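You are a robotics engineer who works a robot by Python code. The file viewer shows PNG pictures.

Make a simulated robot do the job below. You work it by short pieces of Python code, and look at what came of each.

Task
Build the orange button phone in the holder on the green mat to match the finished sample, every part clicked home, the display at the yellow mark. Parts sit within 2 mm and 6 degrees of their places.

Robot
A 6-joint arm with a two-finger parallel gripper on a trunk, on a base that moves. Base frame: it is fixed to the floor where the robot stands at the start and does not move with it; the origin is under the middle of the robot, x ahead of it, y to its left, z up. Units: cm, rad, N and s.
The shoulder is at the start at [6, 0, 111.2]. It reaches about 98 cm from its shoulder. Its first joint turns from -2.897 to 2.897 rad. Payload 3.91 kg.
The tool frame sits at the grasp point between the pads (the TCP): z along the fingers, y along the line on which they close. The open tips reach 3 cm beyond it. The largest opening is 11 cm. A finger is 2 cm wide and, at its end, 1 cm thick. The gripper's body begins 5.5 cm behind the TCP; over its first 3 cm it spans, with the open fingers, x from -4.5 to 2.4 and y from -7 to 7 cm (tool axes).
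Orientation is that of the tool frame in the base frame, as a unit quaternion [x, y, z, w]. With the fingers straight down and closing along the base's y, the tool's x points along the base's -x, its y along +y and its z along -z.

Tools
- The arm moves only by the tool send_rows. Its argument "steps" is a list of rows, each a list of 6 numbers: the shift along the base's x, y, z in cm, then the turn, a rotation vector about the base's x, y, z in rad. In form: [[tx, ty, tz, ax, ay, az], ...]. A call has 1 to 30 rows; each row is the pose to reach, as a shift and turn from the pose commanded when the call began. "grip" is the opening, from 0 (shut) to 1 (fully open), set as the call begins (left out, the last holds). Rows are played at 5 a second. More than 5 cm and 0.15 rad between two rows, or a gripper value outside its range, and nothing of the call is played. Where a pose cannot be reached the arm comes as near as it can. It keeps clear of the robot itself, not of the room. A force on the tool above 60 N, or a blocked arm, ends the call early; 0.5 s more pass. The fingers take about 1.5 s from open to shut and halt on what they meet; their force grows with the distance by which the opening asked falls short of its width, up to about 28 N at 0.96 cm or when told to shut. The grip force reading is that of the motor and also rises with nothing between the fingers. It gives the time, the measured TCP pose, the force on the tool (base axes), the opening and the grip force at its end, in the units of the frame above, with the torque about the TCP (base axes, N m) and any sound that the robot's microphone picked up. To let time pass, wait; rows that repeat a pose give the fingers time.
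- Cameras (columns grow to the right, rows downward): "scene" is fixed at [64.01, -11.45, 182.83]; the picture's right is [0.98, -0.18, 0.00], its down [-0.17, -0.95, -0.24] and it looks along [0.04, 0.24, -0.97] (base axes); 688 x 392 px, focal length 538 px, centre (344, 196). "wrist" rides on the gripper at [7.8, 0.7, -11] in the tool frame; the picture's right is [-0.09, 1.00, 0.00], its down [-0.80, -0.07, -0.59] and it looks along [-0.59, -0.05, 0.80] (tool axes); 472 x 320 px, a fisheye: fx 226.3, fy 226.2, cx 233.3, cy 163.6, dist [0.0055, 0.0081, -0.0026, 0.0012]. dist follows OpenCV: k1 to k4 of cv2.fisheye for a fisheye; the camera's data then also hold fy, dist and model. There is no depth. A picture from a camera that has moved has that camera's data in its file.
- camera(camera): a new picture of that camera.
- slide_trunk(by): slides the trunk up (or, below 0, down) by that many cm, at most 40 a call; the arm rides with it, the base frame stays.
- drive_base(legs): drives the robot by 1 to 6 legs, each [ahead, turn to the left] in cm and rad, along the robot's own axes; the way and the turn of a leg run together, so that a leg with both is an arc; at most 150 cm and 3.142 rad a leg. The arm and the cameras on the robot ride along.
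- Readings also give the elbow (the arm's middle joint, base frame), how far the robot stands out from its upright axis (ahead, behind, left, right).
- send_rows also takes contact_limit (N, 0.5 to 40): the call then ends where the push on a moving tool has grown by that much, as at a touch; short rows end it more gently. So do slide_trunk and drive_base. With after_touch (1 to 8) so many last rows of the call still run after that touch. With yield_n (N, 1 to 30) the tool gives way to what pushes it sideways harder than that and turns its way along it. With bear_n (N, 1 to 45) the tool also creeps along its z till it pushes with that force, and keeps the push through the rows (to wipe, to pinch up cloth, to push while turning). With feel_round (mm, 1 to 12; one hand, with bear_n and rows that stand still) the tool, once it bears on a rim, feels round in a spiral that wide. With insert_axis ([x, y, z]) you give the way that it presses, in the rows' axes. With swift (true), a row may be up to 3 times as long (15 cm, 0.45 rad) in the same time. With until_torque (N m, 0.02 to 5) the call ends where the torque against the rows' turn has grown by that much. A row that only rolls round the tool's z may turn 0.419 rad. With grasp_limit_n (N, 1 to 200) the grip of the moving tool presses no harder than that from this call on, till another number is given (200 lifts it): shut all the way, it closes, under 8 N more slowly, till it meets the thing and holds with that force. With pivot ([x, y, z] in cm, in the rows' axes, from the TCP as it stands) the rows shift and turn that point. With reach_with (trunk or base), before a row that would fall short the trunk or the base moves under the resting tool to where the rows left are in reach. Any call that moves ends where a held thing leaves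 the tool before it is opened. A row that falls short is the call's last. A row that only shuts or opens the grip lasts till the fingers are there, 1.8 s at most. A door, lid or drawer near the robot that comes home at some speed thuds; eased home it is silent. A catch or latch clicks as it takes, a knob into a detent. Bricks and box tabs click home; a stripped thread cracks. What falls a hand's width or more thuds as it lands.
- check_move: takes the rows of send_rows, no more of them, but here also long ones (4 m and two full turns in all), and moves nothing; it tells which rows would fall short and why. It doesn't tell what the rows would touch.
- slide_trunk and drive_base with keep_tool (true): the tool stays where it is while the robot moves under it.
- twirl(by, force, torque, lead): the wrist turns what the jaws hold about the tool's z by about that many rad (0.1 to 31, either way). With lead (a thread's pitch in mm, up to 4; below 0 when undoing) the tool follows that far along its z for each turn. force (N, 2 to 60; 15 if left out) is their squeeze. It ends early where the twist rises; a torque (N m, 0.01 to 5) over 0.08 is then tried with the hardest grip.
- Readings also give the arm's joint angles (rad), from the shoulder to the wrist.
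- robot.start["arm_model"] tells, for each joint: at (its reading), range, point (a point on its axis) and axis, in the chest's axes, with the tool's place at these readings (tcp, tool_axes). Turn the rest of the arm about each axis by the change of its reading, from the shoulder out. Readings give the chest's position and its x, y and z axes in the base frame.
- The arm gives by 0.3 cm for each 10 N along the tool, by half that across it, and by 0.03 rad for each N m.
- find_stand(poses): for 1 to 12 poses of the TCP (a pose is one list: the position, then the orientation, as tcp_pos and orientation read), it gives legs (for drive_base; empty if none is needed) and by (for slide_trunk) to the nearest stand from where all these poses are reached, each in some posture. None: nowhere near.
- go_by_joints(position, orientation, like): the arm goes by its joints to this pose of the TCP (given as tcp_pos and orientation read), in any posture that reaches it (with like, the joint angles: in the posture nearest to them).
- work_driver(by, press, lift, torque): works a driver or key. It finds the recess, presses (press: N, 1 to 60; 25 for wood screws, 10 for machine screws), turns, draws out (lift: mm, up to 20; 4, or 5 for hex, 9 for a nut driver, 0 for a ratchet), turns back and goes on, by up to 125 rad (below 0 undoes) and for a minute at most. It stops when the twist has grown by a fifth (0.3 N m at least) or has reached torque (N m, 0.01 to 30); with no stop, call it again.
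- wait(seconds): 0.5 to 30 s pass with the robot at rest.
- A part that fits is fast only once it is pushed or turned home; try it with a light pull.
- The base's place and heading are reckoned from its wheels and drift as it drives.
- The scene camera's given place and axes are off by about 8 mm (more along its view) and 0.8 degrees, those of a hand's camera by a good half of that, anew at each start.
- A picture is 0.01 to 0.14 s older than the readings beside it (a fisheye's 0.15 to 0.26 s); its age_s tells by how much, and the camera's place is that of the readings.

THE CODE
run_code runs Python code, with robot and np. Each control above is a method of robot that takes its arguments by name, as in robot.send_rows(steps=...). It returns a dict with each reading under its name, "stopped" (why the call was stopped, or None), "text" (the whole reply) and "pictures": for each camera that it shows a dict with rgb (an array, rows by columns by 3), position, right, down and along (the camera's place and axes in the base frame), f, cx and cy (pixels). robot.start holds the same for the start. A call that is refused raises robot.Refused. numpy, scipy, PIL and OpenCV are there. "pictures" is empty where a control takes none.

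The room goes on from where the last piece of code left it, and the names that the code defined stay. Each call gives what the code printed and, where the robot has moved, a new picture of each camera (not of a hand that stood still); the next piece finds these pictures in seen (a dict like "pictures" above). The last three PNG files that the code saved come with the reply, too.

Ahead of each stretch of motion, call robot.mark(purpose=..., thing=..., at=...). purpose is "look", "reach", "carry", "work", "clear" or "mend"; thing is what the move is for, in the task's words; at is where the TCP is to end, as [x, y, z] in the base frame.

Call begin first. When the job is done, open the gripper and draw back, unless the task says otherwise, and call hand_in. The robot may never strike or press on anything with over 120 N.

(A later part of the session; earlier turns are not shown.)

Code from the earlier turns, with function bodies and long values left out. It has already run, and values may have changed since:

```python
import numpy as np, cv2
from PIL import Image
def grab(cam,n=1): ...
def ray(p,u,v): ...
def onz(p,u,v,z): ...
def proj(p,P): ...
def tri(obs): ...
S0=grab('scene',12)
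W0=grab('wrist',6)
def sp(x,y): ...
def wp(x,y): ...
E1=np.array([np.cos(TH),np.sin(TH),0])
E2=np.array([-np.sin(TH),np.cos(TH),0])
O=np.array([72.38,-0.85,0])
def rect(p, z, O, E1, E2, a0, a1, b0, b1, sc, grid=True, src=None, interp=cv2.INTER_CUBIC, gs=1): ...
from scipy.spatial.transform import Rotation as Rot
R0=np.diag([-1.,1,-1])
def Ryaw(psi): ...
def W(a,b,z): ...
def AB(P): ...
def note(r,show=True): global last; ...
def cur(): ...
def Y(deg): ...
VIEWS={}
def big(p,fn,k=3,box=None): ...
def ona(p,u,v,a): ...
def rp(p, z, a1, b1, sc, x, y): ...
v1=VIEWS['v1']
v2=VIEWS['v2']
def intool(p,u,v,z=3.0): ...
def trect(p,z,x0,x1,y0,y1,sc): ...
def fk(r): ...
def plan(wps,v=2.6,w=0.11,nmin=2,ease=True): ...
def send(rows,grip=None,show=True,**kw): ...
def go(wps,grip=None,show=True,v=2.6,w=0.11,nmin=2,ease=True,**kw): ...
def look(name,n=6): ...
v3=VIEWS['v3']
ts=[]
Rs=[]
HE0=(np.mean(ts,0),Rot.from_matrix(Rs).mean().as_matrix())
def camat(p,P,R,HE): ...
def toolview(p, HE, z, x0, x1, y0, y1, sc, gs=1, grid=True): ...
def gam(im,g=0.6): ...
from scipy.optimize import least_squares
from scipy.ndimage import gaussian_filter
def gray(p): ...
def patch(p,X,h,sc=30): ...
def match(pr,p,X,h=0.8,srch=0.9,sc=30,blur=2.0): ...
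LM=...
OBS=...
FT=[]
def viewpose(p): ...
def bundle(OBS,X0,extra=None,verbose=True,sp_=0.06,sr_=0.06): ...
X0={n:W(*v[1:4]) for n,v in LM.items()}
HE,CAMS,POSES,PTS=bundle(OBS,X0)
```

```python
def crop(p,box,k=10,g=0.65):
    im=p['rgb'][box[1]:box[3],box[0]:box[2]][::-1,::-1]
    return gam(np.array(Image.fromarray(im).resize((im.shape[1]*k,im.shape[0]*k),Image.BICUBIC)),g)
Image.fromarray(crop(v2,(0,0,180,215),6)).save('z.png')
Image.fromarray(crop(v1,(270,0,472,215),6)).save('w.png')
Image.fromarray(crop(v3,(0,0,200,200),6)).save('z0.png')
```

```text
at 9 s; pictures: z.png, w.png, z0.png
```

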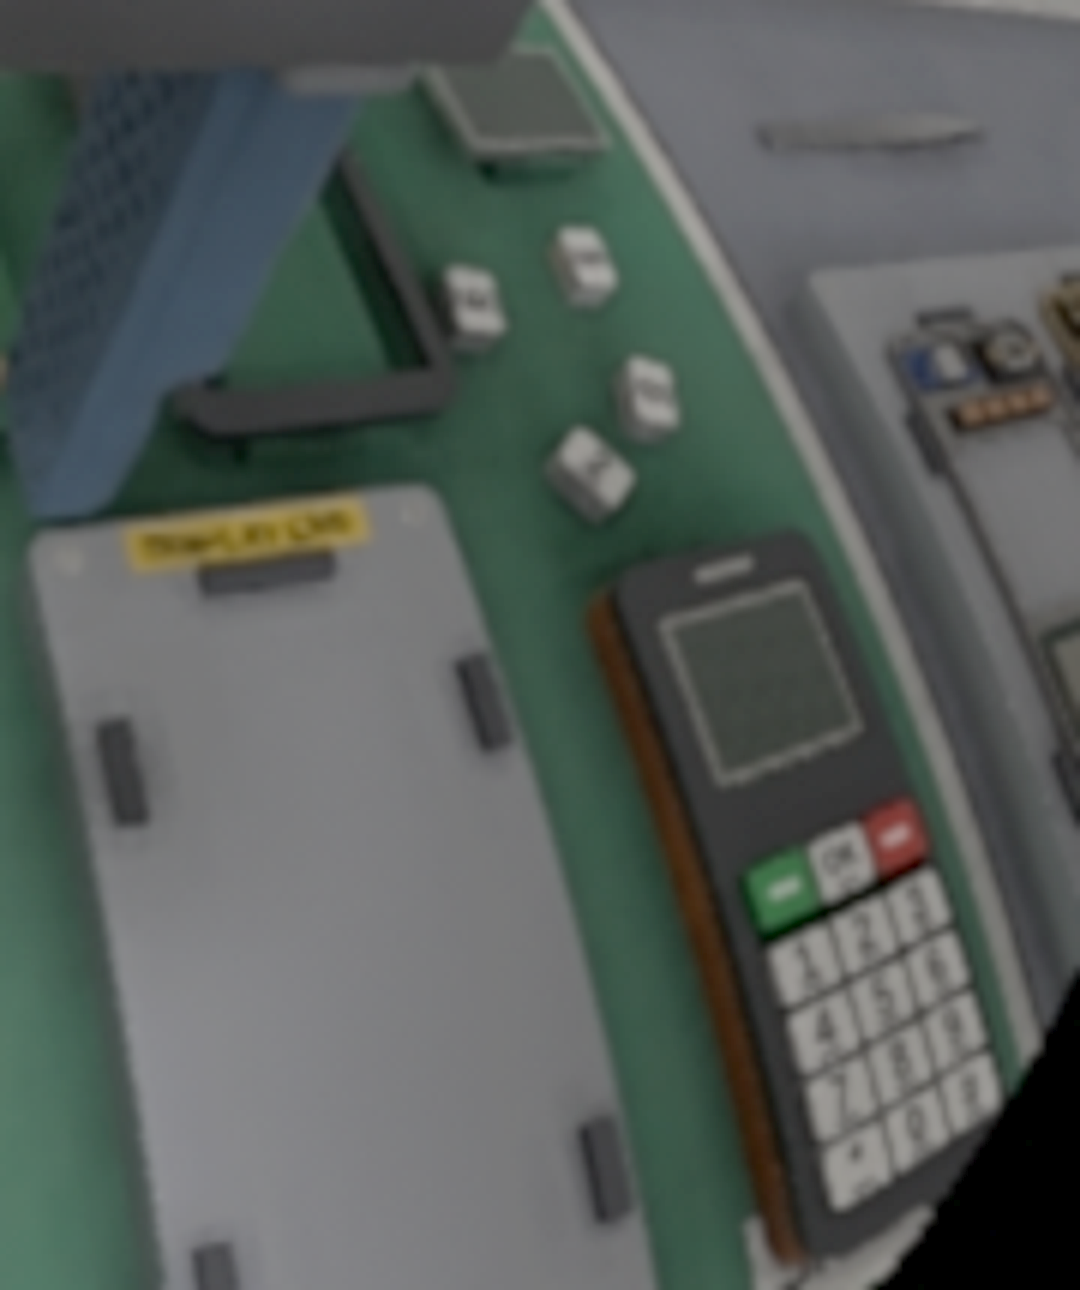

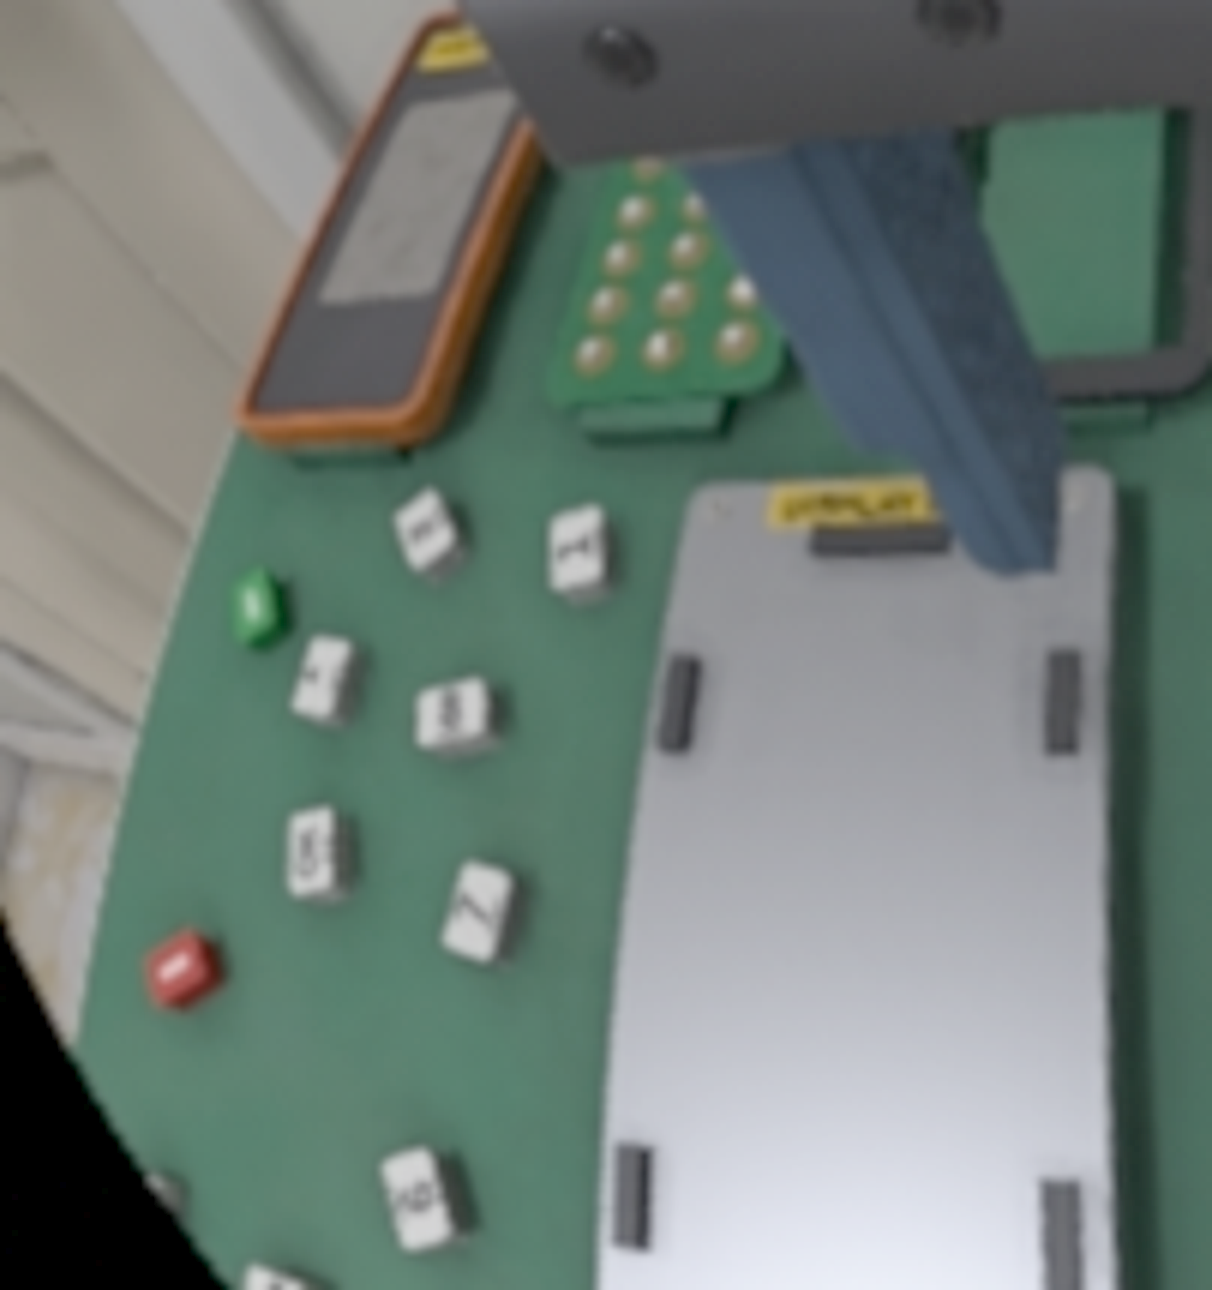

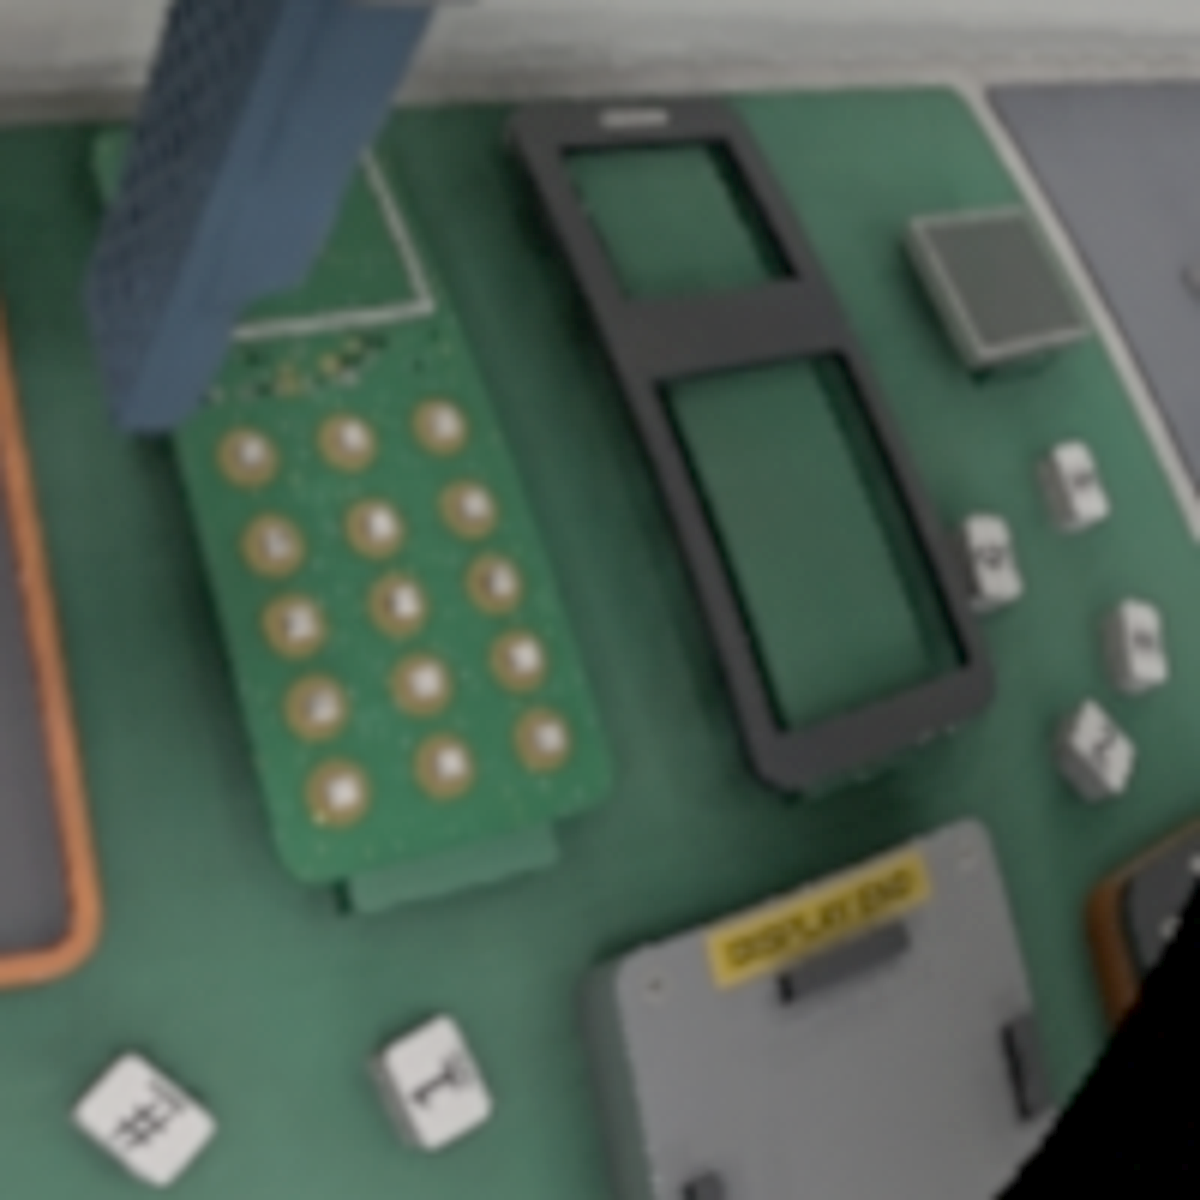

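```python
def prect(p,P0,U,V,u0,u1,v0,v1,sc,gs=0.5,g=0.65):
    # any plane: right=+U, up=+V
    H=int((v1-v0)*sc); Wd=int((u1-u0)*sc)
    vv=v1-(np.arange(H)+.5)/sc; uu=u0+(np.arange(Wd)+.5)/sc
    P=P0+vv[:,None,None]*V+uu[None,:,None]*U
    uv=proj(p,P).astype(np.float32); im=gam(cv2.remap(p['rgb'],uv[...,0],uv[...,1],cv2.INTER_CUBIC),g)
    for A in np.arange(np.ceil(v0/gs)*gs,v1,gs):
        y=int((v1-A)*sc); cv2.line(im,(0,y),(10,y),(255,255,0),1); cv2.putText(im,'%g'%A,(12,y+4),0,0.4,(255,255,0),1)
        for x in range(60,Wd,40): cv2.line(im,(x,y),(x+3,y),(255,255,0),1)
    for B in np.arange(np.ceil(u0),u1,1):
        x=int((B-u0)*sc); cv2.line(im,(x,0),(x,10),(255,255,0),1); cv2.putText(im,'%g'%B,(x-6,22),0,0.4,(255,255,0),1)
    return im
EZ=np.array([0,0,1.])
ims=[prect(CAMS['v1'],W(0,11.02,0),E1,EZ,5,17,83.5,86.5,100),prect(CAMS['v2'],W(0,-6.5,0),E1,EZ,-5,7,83.5,86.5,100),prect(CAMS['v3'],W(0,4.3,0),E1,EZ,2,14,83.5,86.5,100),prect(CAMS['v1'],W(11.35,0,0),-E2,EZ,2,14,83.5,86.5,100)]
Image.fromarray(np.vstack(ims)).save('z.png')
Image.fromarray(np.hstack([gam(rect(CAMS[v],85.5,O,E1,E2,-9,8,-4,5,60)) for v in ('v1','v2','S')])).save('w.png')
Image.fromarray(np.hstack([gam(rect(CAMS[v],85.7,O,E1,E2,8,23,10,18,70)) for v in ('v3','S')])).save('z0.png')
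```

```text
at 9 s; pictures: z.png, w.png, z0.png
```

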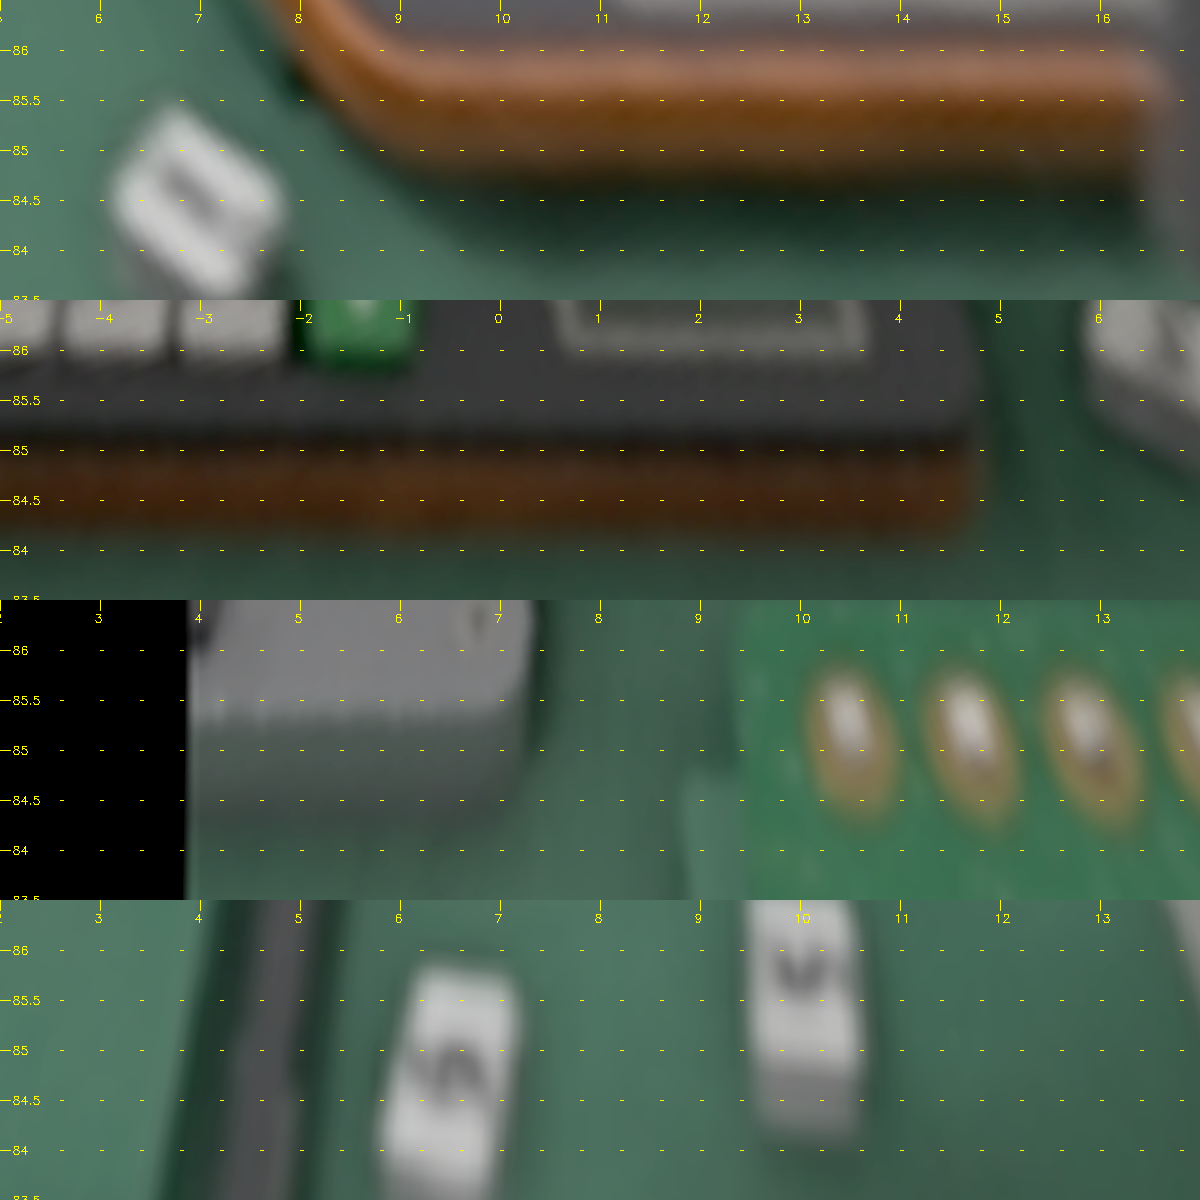

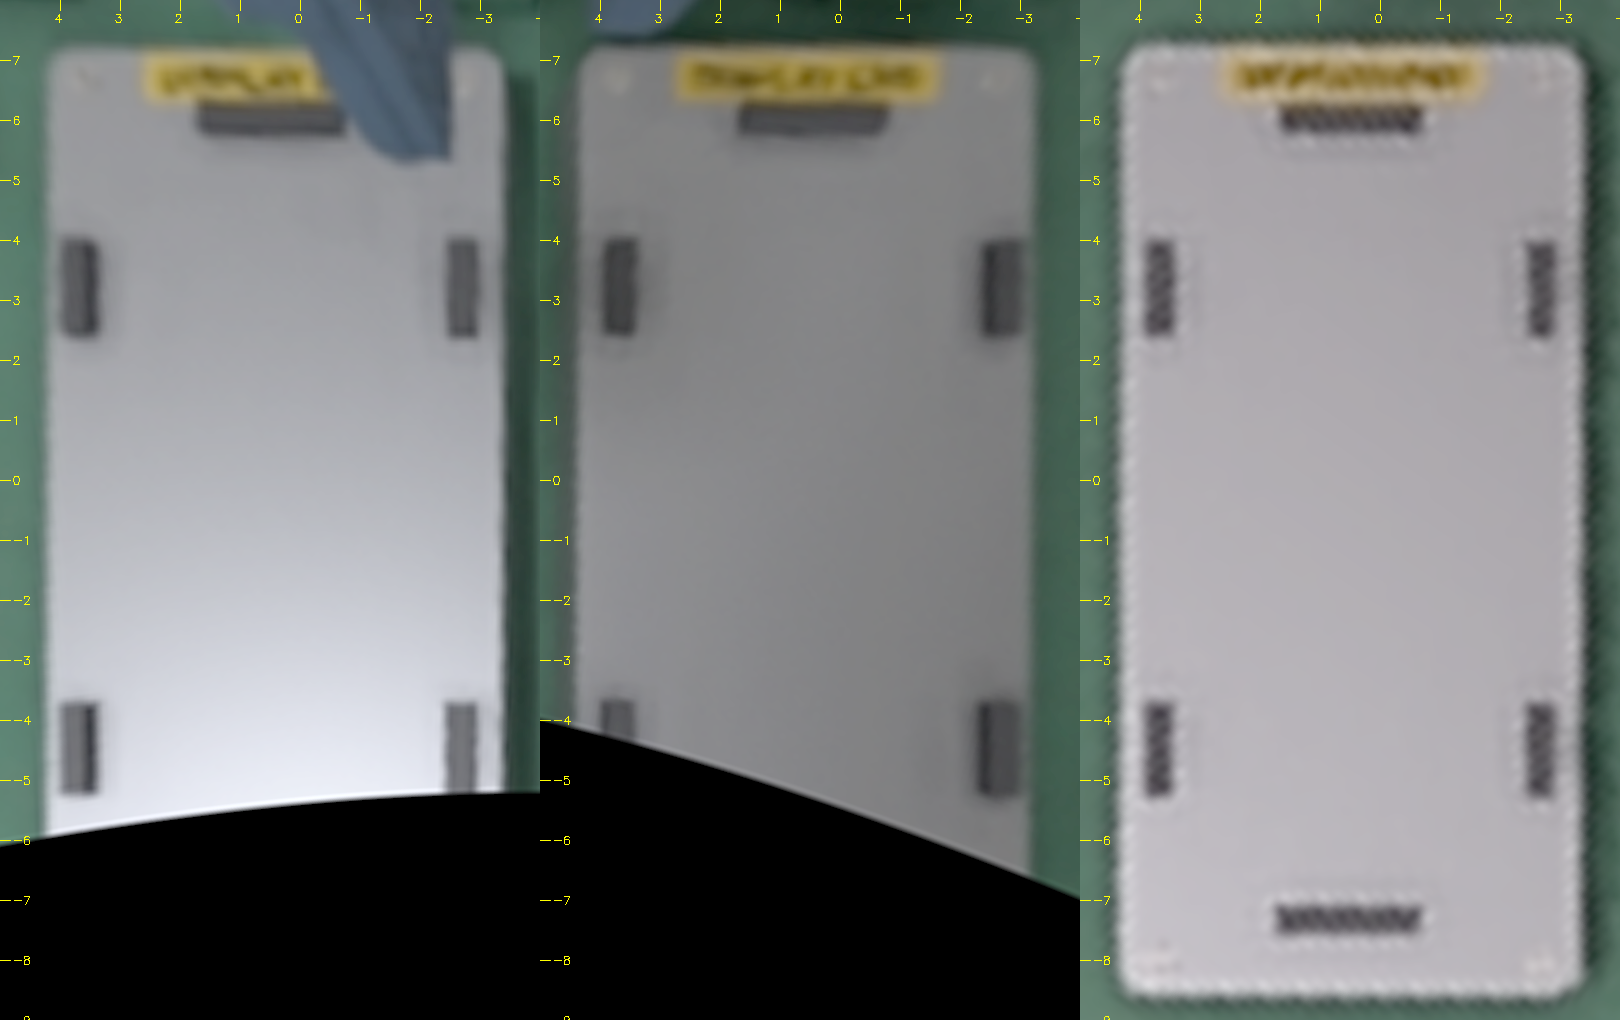

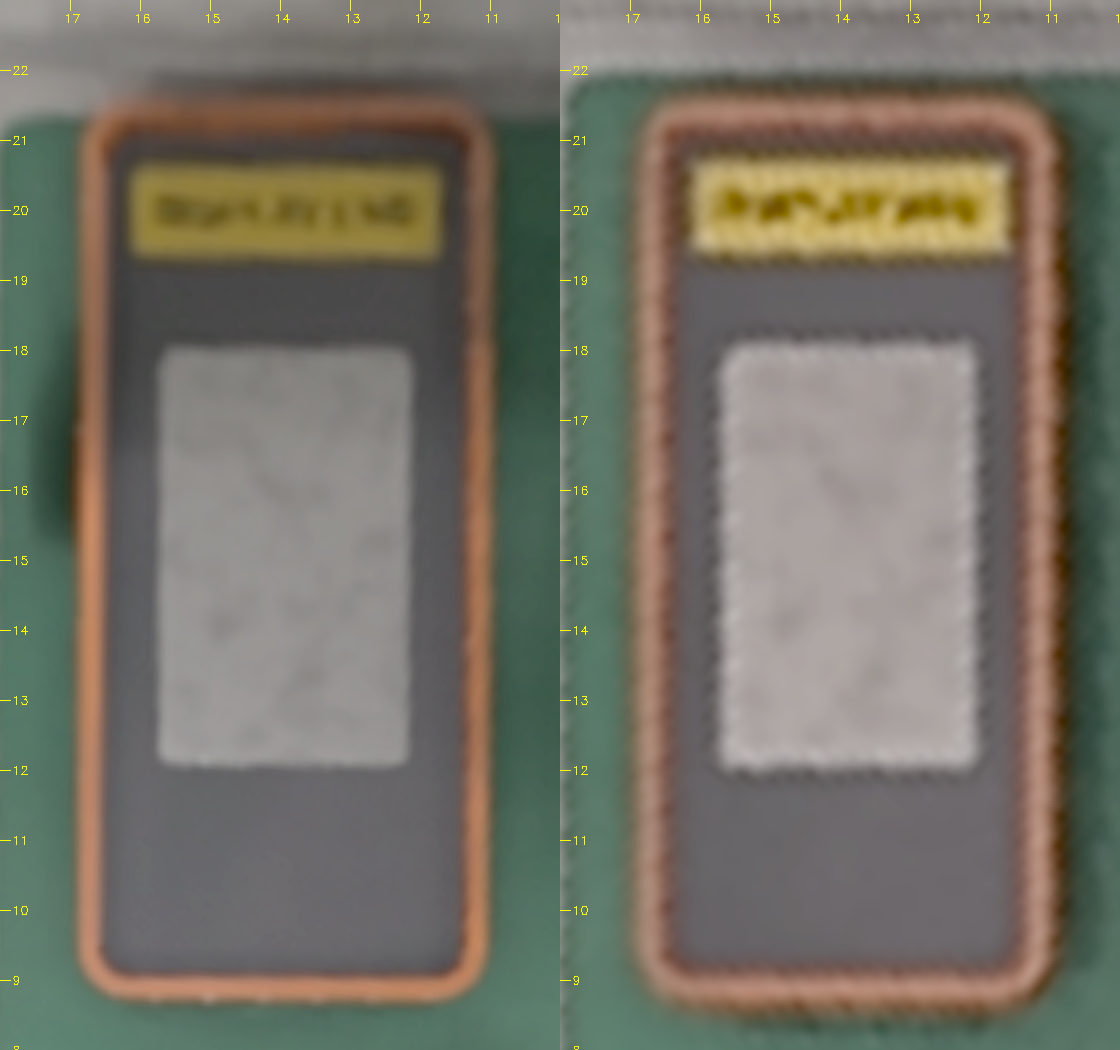

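```python
def fingermask(p,opening,extra=None):
    # pixels hidden by the hand
    m=np.zeros((320,472),np.uint8); q=camat(p,np.zeros(3),R0,HE)
    for sg in(1,-1):
        pts=[]
        for z,t in((3.1,1.1),(1.0,1.5),(0.9,2.2),(-5.5,2.8)):
            for x in(-1.15,1.15):
                for y in(opening/2-0.05,opening/2+t): pts.append([-x,sg*y,-z])
        cv2.fillConvexPoly(m,cv2.convexHull(np.round(proj(q,np.array(pts))).astype(np.int32)),1)
    cv2.fillPoly(m,[np.array([[92,203],[380,184],[472,300],[472,320],[0,320],[0,300]])],1)
    if extra is not None:
        cv2.fillConvexPoly(m,cv2.convexHull(np.round(proj(q,np.array(extra)*[-1,1,-1])).astype(np.int32)),1)
    yy,xx=np.mgrid[:320,:472]; m[np.hypot(xx-233.3,yy-163.6)>240]=1
    m[:2]=1; m[:,:2]=1; m[:,-2:]=1
    return m
MAP={}   # name: (a,b,z, half, [reference cameras])
def addlm(n,X,h,refs): MAP[n]=(np.array(X,float),h,list(refs))
def visible(c,m,X,h):
    g=np.linspace(-h,h,5); P=np.array([W(X[0]+i,X[1]+j,X[2]) for i in g for j in g]); uv=np.round(proj(c,P)).astype(int)
    if (uv<0).any() or (uv[:,0]>471).any() or (uv[:,1]>319).any(): return False
    return not m[uv[:,1],uv[:,0]].any()
for v in('v1','v2','v3'): CAMS[v]['mask']=fingermask(CAMS[v],CAMS[v]['opening'])
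for n,X in PTS.items():
    if n in('sh1','sh2','lab','lab2'): continue
    addlm(n,AB(X),LM[n][4],[v for v in('v1','v2','v3') if visible(CAMS[v],CAMS[v]['mask'],AB(X),LM[n][4])])
def locate(name,extra=None,only=None,skip=(),verbose=True,thr=0.85):
    p=VIEWS[name]; P0,Rr=viewpose(p); m=fingermask(p,p['opening'],extra); P,R=P0,Rr
    for it in range(2):
        c=camat(p,P,R,HE); gray(c); obs=[]
        for n,(X,h,refs) in MAP.items():
            if (only is not None and n not in only) or n in skip or not refs or not visible(c,m,X,h): continue
            d=W(*X)-c['position']; d/=np.linalg.norm(d)
            if d[2]>-0.55: continue
            def ang(v):
                e=W(*X)-CAMS[v]['position']; return -(e@d)/np.linalg.norm(e)
            rv=min([v for v in refs if v!=name] or [None],key=lambda v: 9 if v is None else ang(v))
            if rv is None: continue
            mm=match(CAMS[rv],c,X,h,srch=0.4 if it==0 else 0.2,blur=1.5)
            if mm is not None and mm[1]>thr: obs.append((n,W(*X),mm[0]))
        if not obs: break
        Xs=np.array([o[1] for o in obs]); uv=np.array([o[2] for o in obs])
        def res(x):
            q=camat(p,P0+x[:3],Rot.from_rotvec(x[3:]).as_matrix()@Rr,HE)
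            return np.r_[((proj(q,Xs)-uv)/0.25).ravel(),x[:3]/0.08,x[3:]/np.radians(0.08)]
        s=least_squares(res,np.zeros(6),loss='soft_l1',x_scale='jac'); P=P0+s.x[:3]; R=Rot.from_rotvec(s.x[3:]).as_matrix()@Rr
    c=camat(p,P,R,HE); c['mask']=m; gray(c); CAMS[name]=c; POSES[name]=(P,R); p['obs']=obs
    if verbose:
        e=(proj(c,Xs)-uv) if obs else np.zeros(1)
        print(name,'pose',np.round(AB(P),3),np.round(np.degrees(Rot.from_matrix(R@Y(0).T).as_rotvec()),2),'read',np.round(AB(P0),2),'cmd',np.round(AB(p['cmd'][0]),2),'n',len(obs),'rms %.2f'%np.sqrt((e**2).mean()),[o[0] for o in obs])
    return P,R
for n,a,b,h in [('blkL2',-4.47,3.67,1.0),('blkR2',-4.47,-2.69,1.0),('blkB',-7.33,0.51,1.4)]:
    addlm(n,(a,b,85.5),h,['S'])
addlm('lab',(6.67,2.22,85.44),0.7,['v1','v2','v3']); addlm('lab2',(6.67,-1.23,85.44),0.7,['v2','v3'])
robot.mark(purpose='reach',thing='orange back shell',at=W(15.15,13.93,88.05).tolist())
go([(W(15.15,13.95,89.6),Y(-0.2)),(W(15.1,13.93,88.0),Y(-0.2))],v=1.0,contact_limit=6)
p=look('v4'); locate('v4'); big(p,'w.png')
```

```text
t 10.8 ab [15.13 13.89 87.9 ] rot [-0.11 -0.02  0.03] F [-0.8, 0.7, 0.6] M [0.01, -0.02, 0.01] open 7.39 gf 0.1 stopped None
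   > joints allow a turn about the tool's z of: [2.967, -2.793]
   cmd [15.1  13.93 88.  ] fk [15.16 13.91 87.95] [-0.11 -0.   -0.08]
v4 pose [15.253 13.883 88.031] [-0.04 -0.06 -0.05] read [15.17 13.92 87.97] cmd [15.1  13.93 88.  ] n 9 rms 0.18 ['bat1', 'bat2', 'bat3', 'bat4', 'd1', 'k1', 'k9', 'lab', 'lab2']
at 11 s; pictures: scene, wrist, w.png
```

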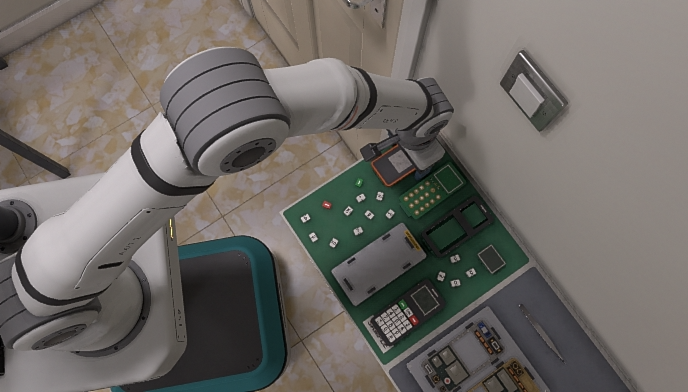

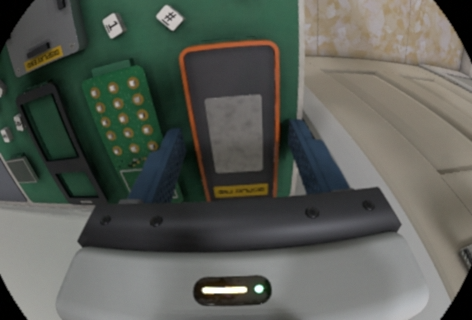

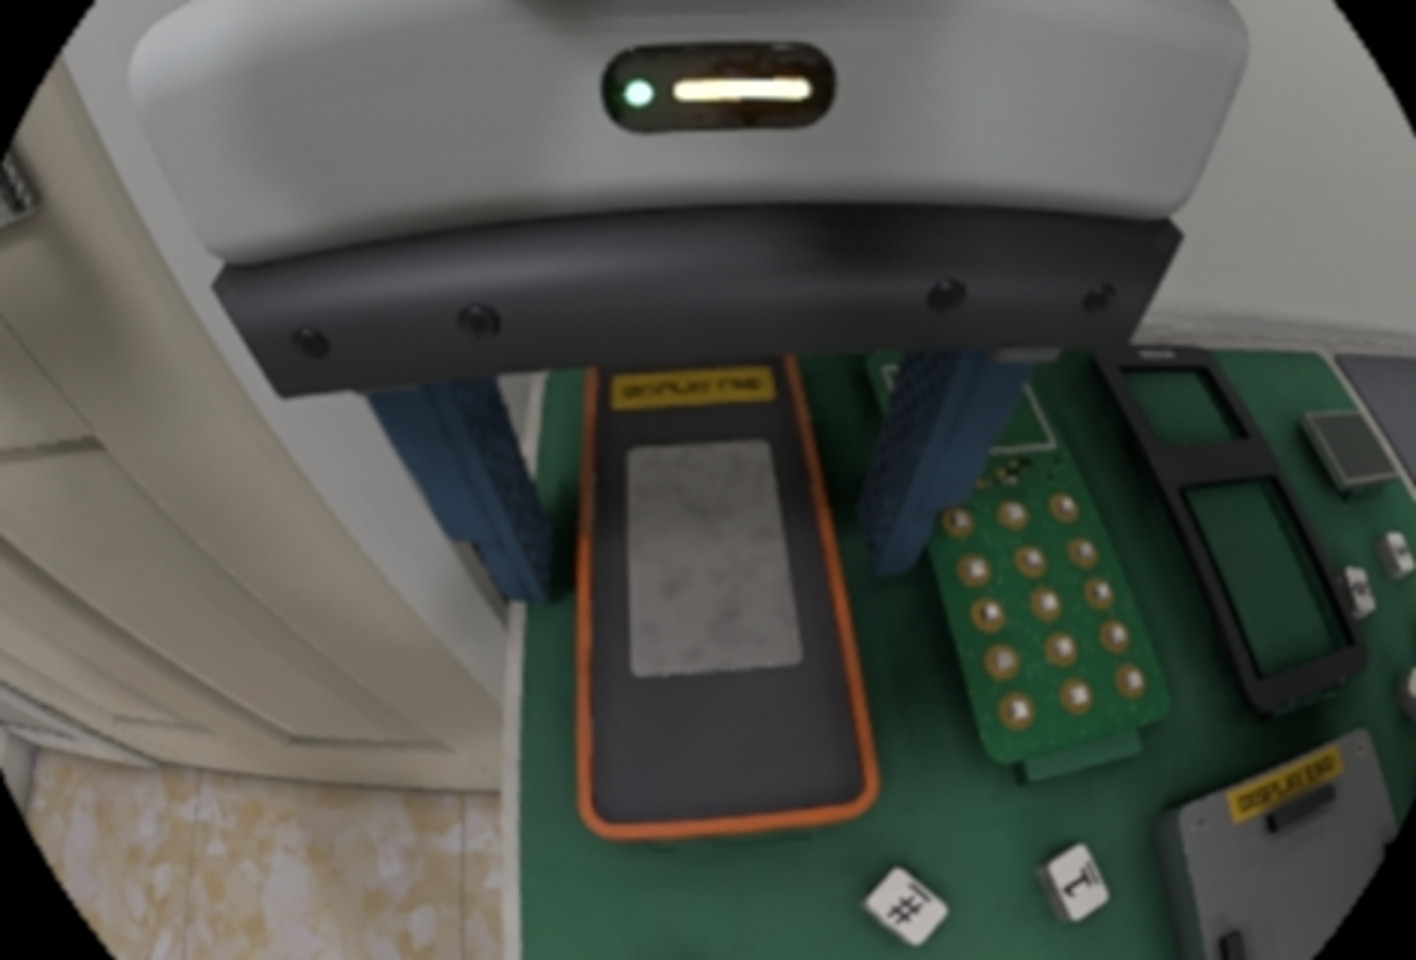

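```python
send([[0]*6],grip=0,grasp_limit_n=15)
p=look('v5'); locate('v5',skip=('bat1','bat2','bat3','bat4'))
Image.fromarray(gam(toolview(p,HE,2.33,-7.5,6,-4,4,80))).save('z.png')
```

```text
t 12.2 ab [15.19 13.91 87.89] rot [-0.09 -0.14 -0.09] F [0.2, 0.2, -0.2] M [0.0, 0.01, 0.04] open 5.76 gf 13.7 stopped None
   > mean force: [-0.13, 0.01, 0.29]
   > joints allow a turn about the tool's z of: [2.967, -2.793]
   cmd [15.1  13.93 88.  ] fk [15.28 14.   87.93] [-0.12 -0.    0.03]
v5 pose [15.249 13.931 87.973] [-0.14 -0.06 -0.03] read [15.26 13.99 87.94] cmd [15.1  13.93 88.  ] n 5 rms 0.11 ['d1', 'd3', 'k1', 'lab', 'lab2']
at 12 s; pictures: scene, wrist, z.png
```

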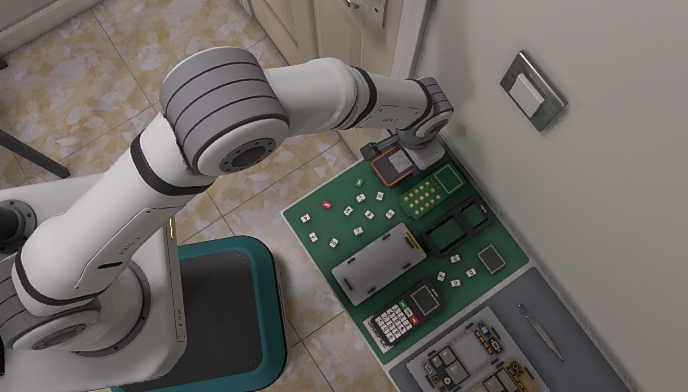

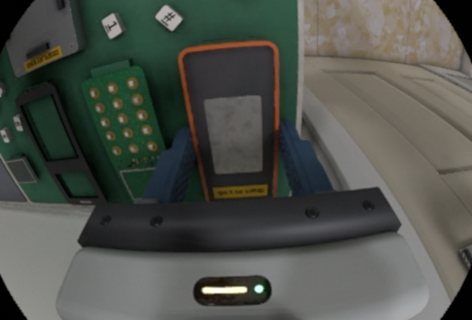

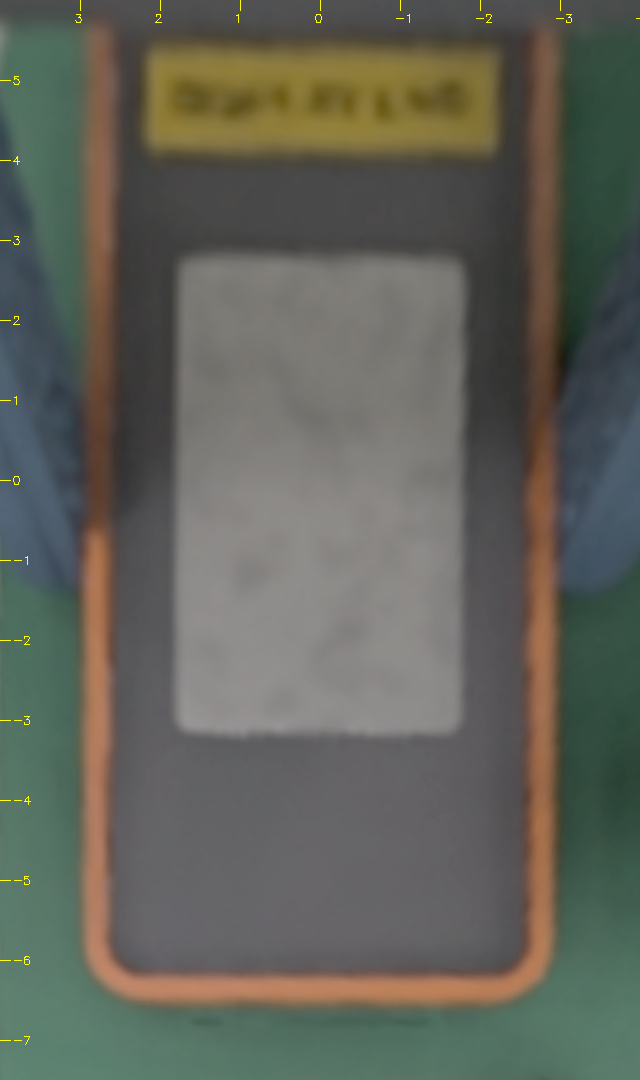

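```python
robot.mark(purpose='carry',thing='orange back shell',at=W(-0.52,0.49,88.45).tolist())
go([(W(14.8,13.8,89.8),Y(-0.2)),(W(7,7,91),Y(-0.1)),(W(-0.3,0.7,90.2),Y(-0.1)),(W(-0.65,0.49,89.2),Y(-0.1))],v=2.0)
SHB=[[x,y,z] for x in(-6.6,6.8) for y in(-3,3) for z in(2.2,3.2)]
for k in('bat1','bat2','bat3','bat4'): MAP.pop(k)
p=look('v6'); locate('v6',extra=SHB); big(p,'w.png')
Image.fromarray(np.hstack([gam(toolview(p,HE,2.27,-7.5,6,-4,4,80)),gam(rect(CAMS['v6'],85.55,O,E1,E2,-9,4.5,-4,5,80))])).save('z.png')
```

```text
t 15.2 ab [-0.84  0.47 89.18] rot [-0.11 -0.02 -0.09] F [-0.3, 0.6, -1.0] M [-0.02, 0.01, 0.0] open 5.75 gf 14.0 stopped None
   > joints allow a turn about the tool's z of: [3.316, -2.443]
   cmd [-0.65  0.49 89.2 ] fk [-0.64  0.58 89.24] [-0.13  0.02  0.04]
v6 pose [-0.564  0.542 89.218] [-0.11 -0.   -0.02] read [-0.7   0.57 89.27] cmd [-0.65  0.49 89.2 ] n 6 rms 0.15 ['k*', 'kG', 'kOK', 'sOK', 'sd2', 'sd4']
at 15 s; pictures: scene, wrist, w.png, z.png
```

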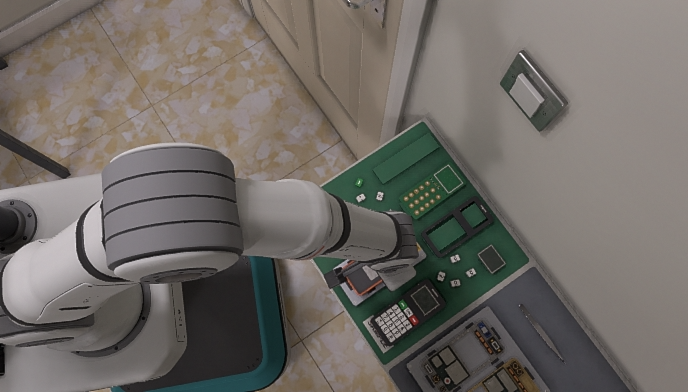

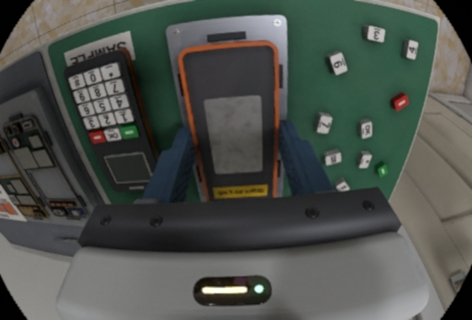

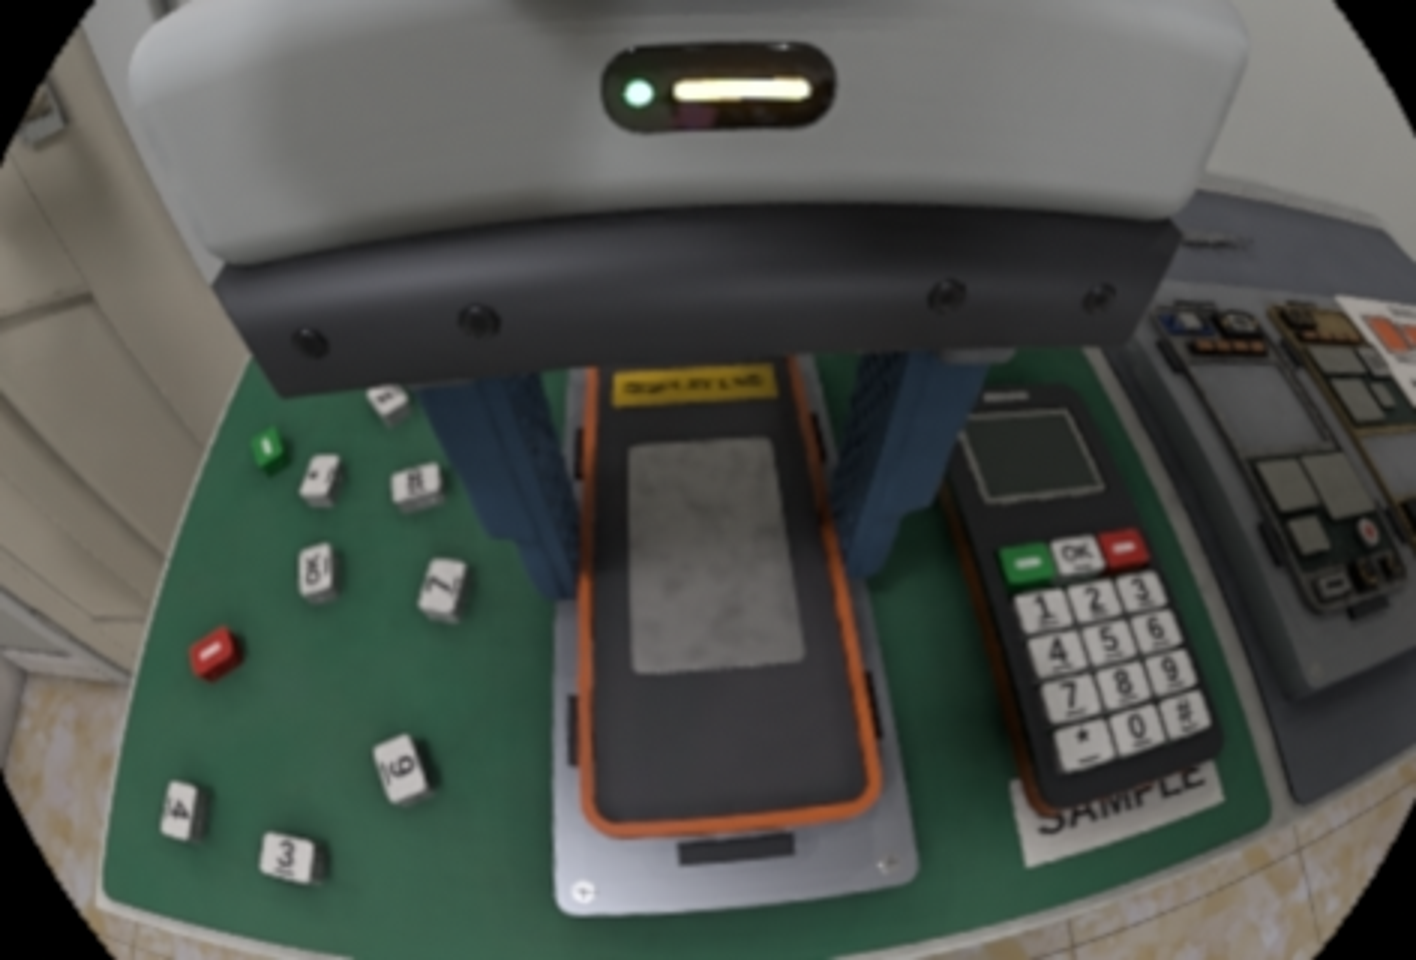

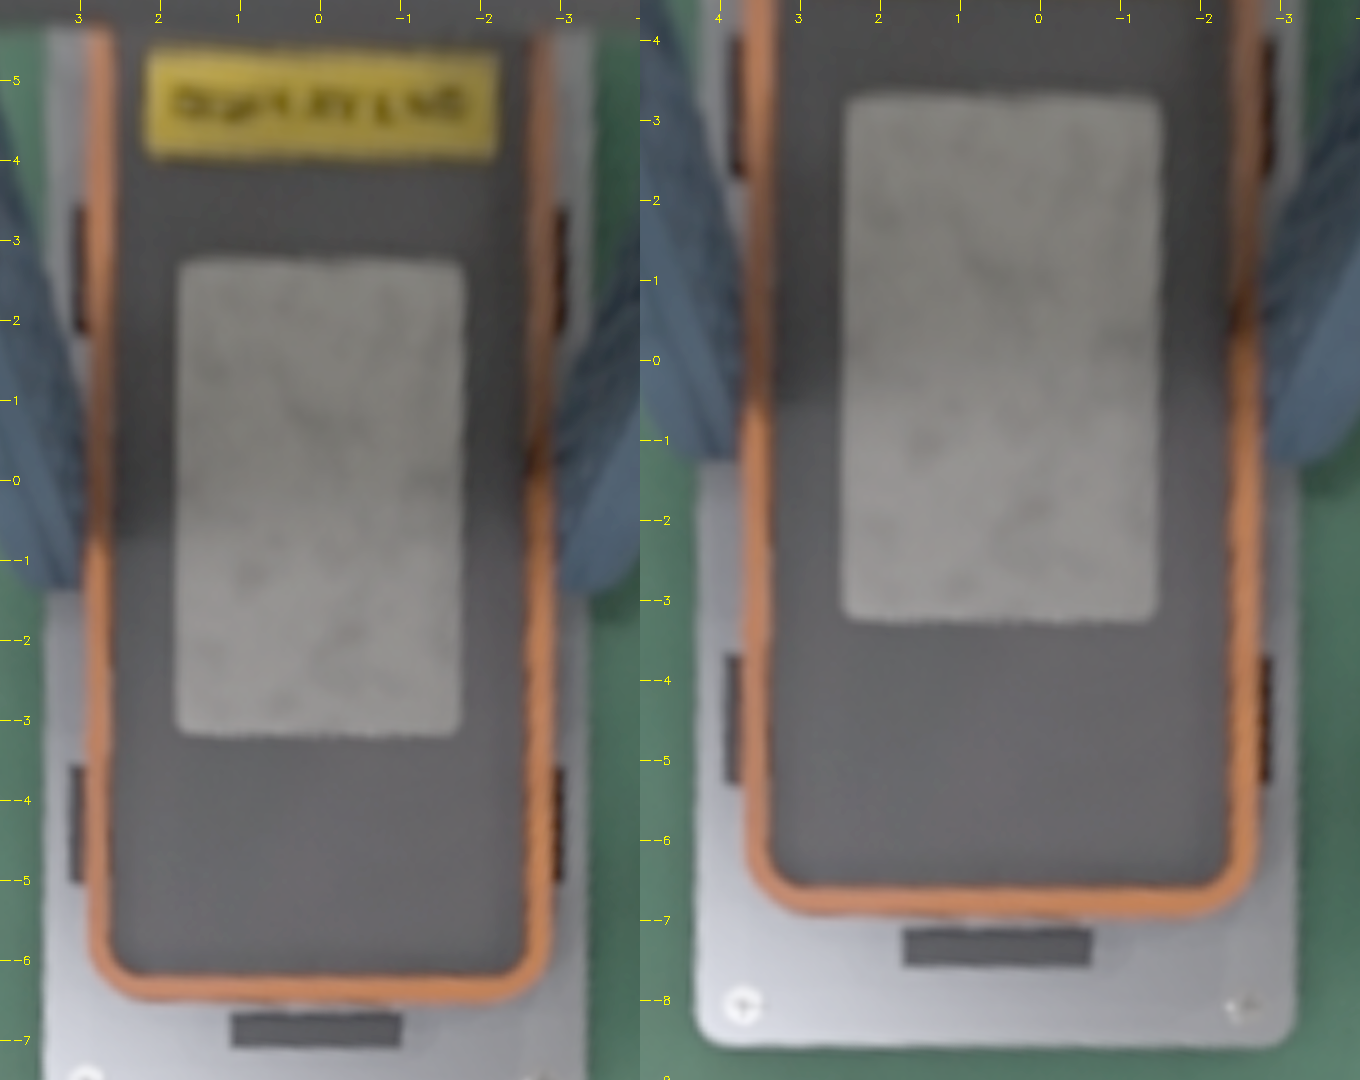

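```python
def rel(da=0,db=0,dz=0,yaw=0): return np.r_[da*E1+db*E2+dz*EZ,0,0,np.radians(yaw)]
send([rel(0.05,-0.04,-z) for z in (0.15,0.3,0.45,0.55,0.65,0.75,0.85,0.95,1.05,1.15)],contact_limit=5)
p=look('v7'); locate('v7',extra=SHB)
Image.fromarray(np.hstack([gam(toolview(p,HE,2.27,-7.5,6,-4,4,80)),gam(rect(CAMS['v7'],85.55,O,E1,E2,-9,4.5,-4,5,80))])).save('z.png')
```

```text
t 17.4 ab [-0.68  0.25 88.45] rot [-0.11 -0.02 -0.09] F [-0.3, -0.3, 0.9] M [0.0, -0.01, 0.01] open 5.75 gf 13.7 stopped stopped in row 8: the force on the tool changed by as much as was asked; the commanded pose now lies on the row's line, as far along as the tool got
   > joints allow a turn about the tool's z of: [3.316, -2.443]
   > stopped in row 8: the force on the tool changed by as much as was asked; the commanded pose now lies on the row's line, as far along as the tool got
   cmd [-0.51  0.51 88.58] fk [-0.51  0.51 88.58] [-0.13 -0.09 -0.01]
v7 pose [-0.566  0.475 88.471] [-0.1  -0.07 -0.02] read [-0.57  0.41 88.54] cmd [-0.51  0.51 88.58] n 6 rms 0.16 ['k*', 'kG', 'kOK', 'sOK', 'sd2', 'sd4']
at 17 s; pictures: scene, wrist, z.png
```

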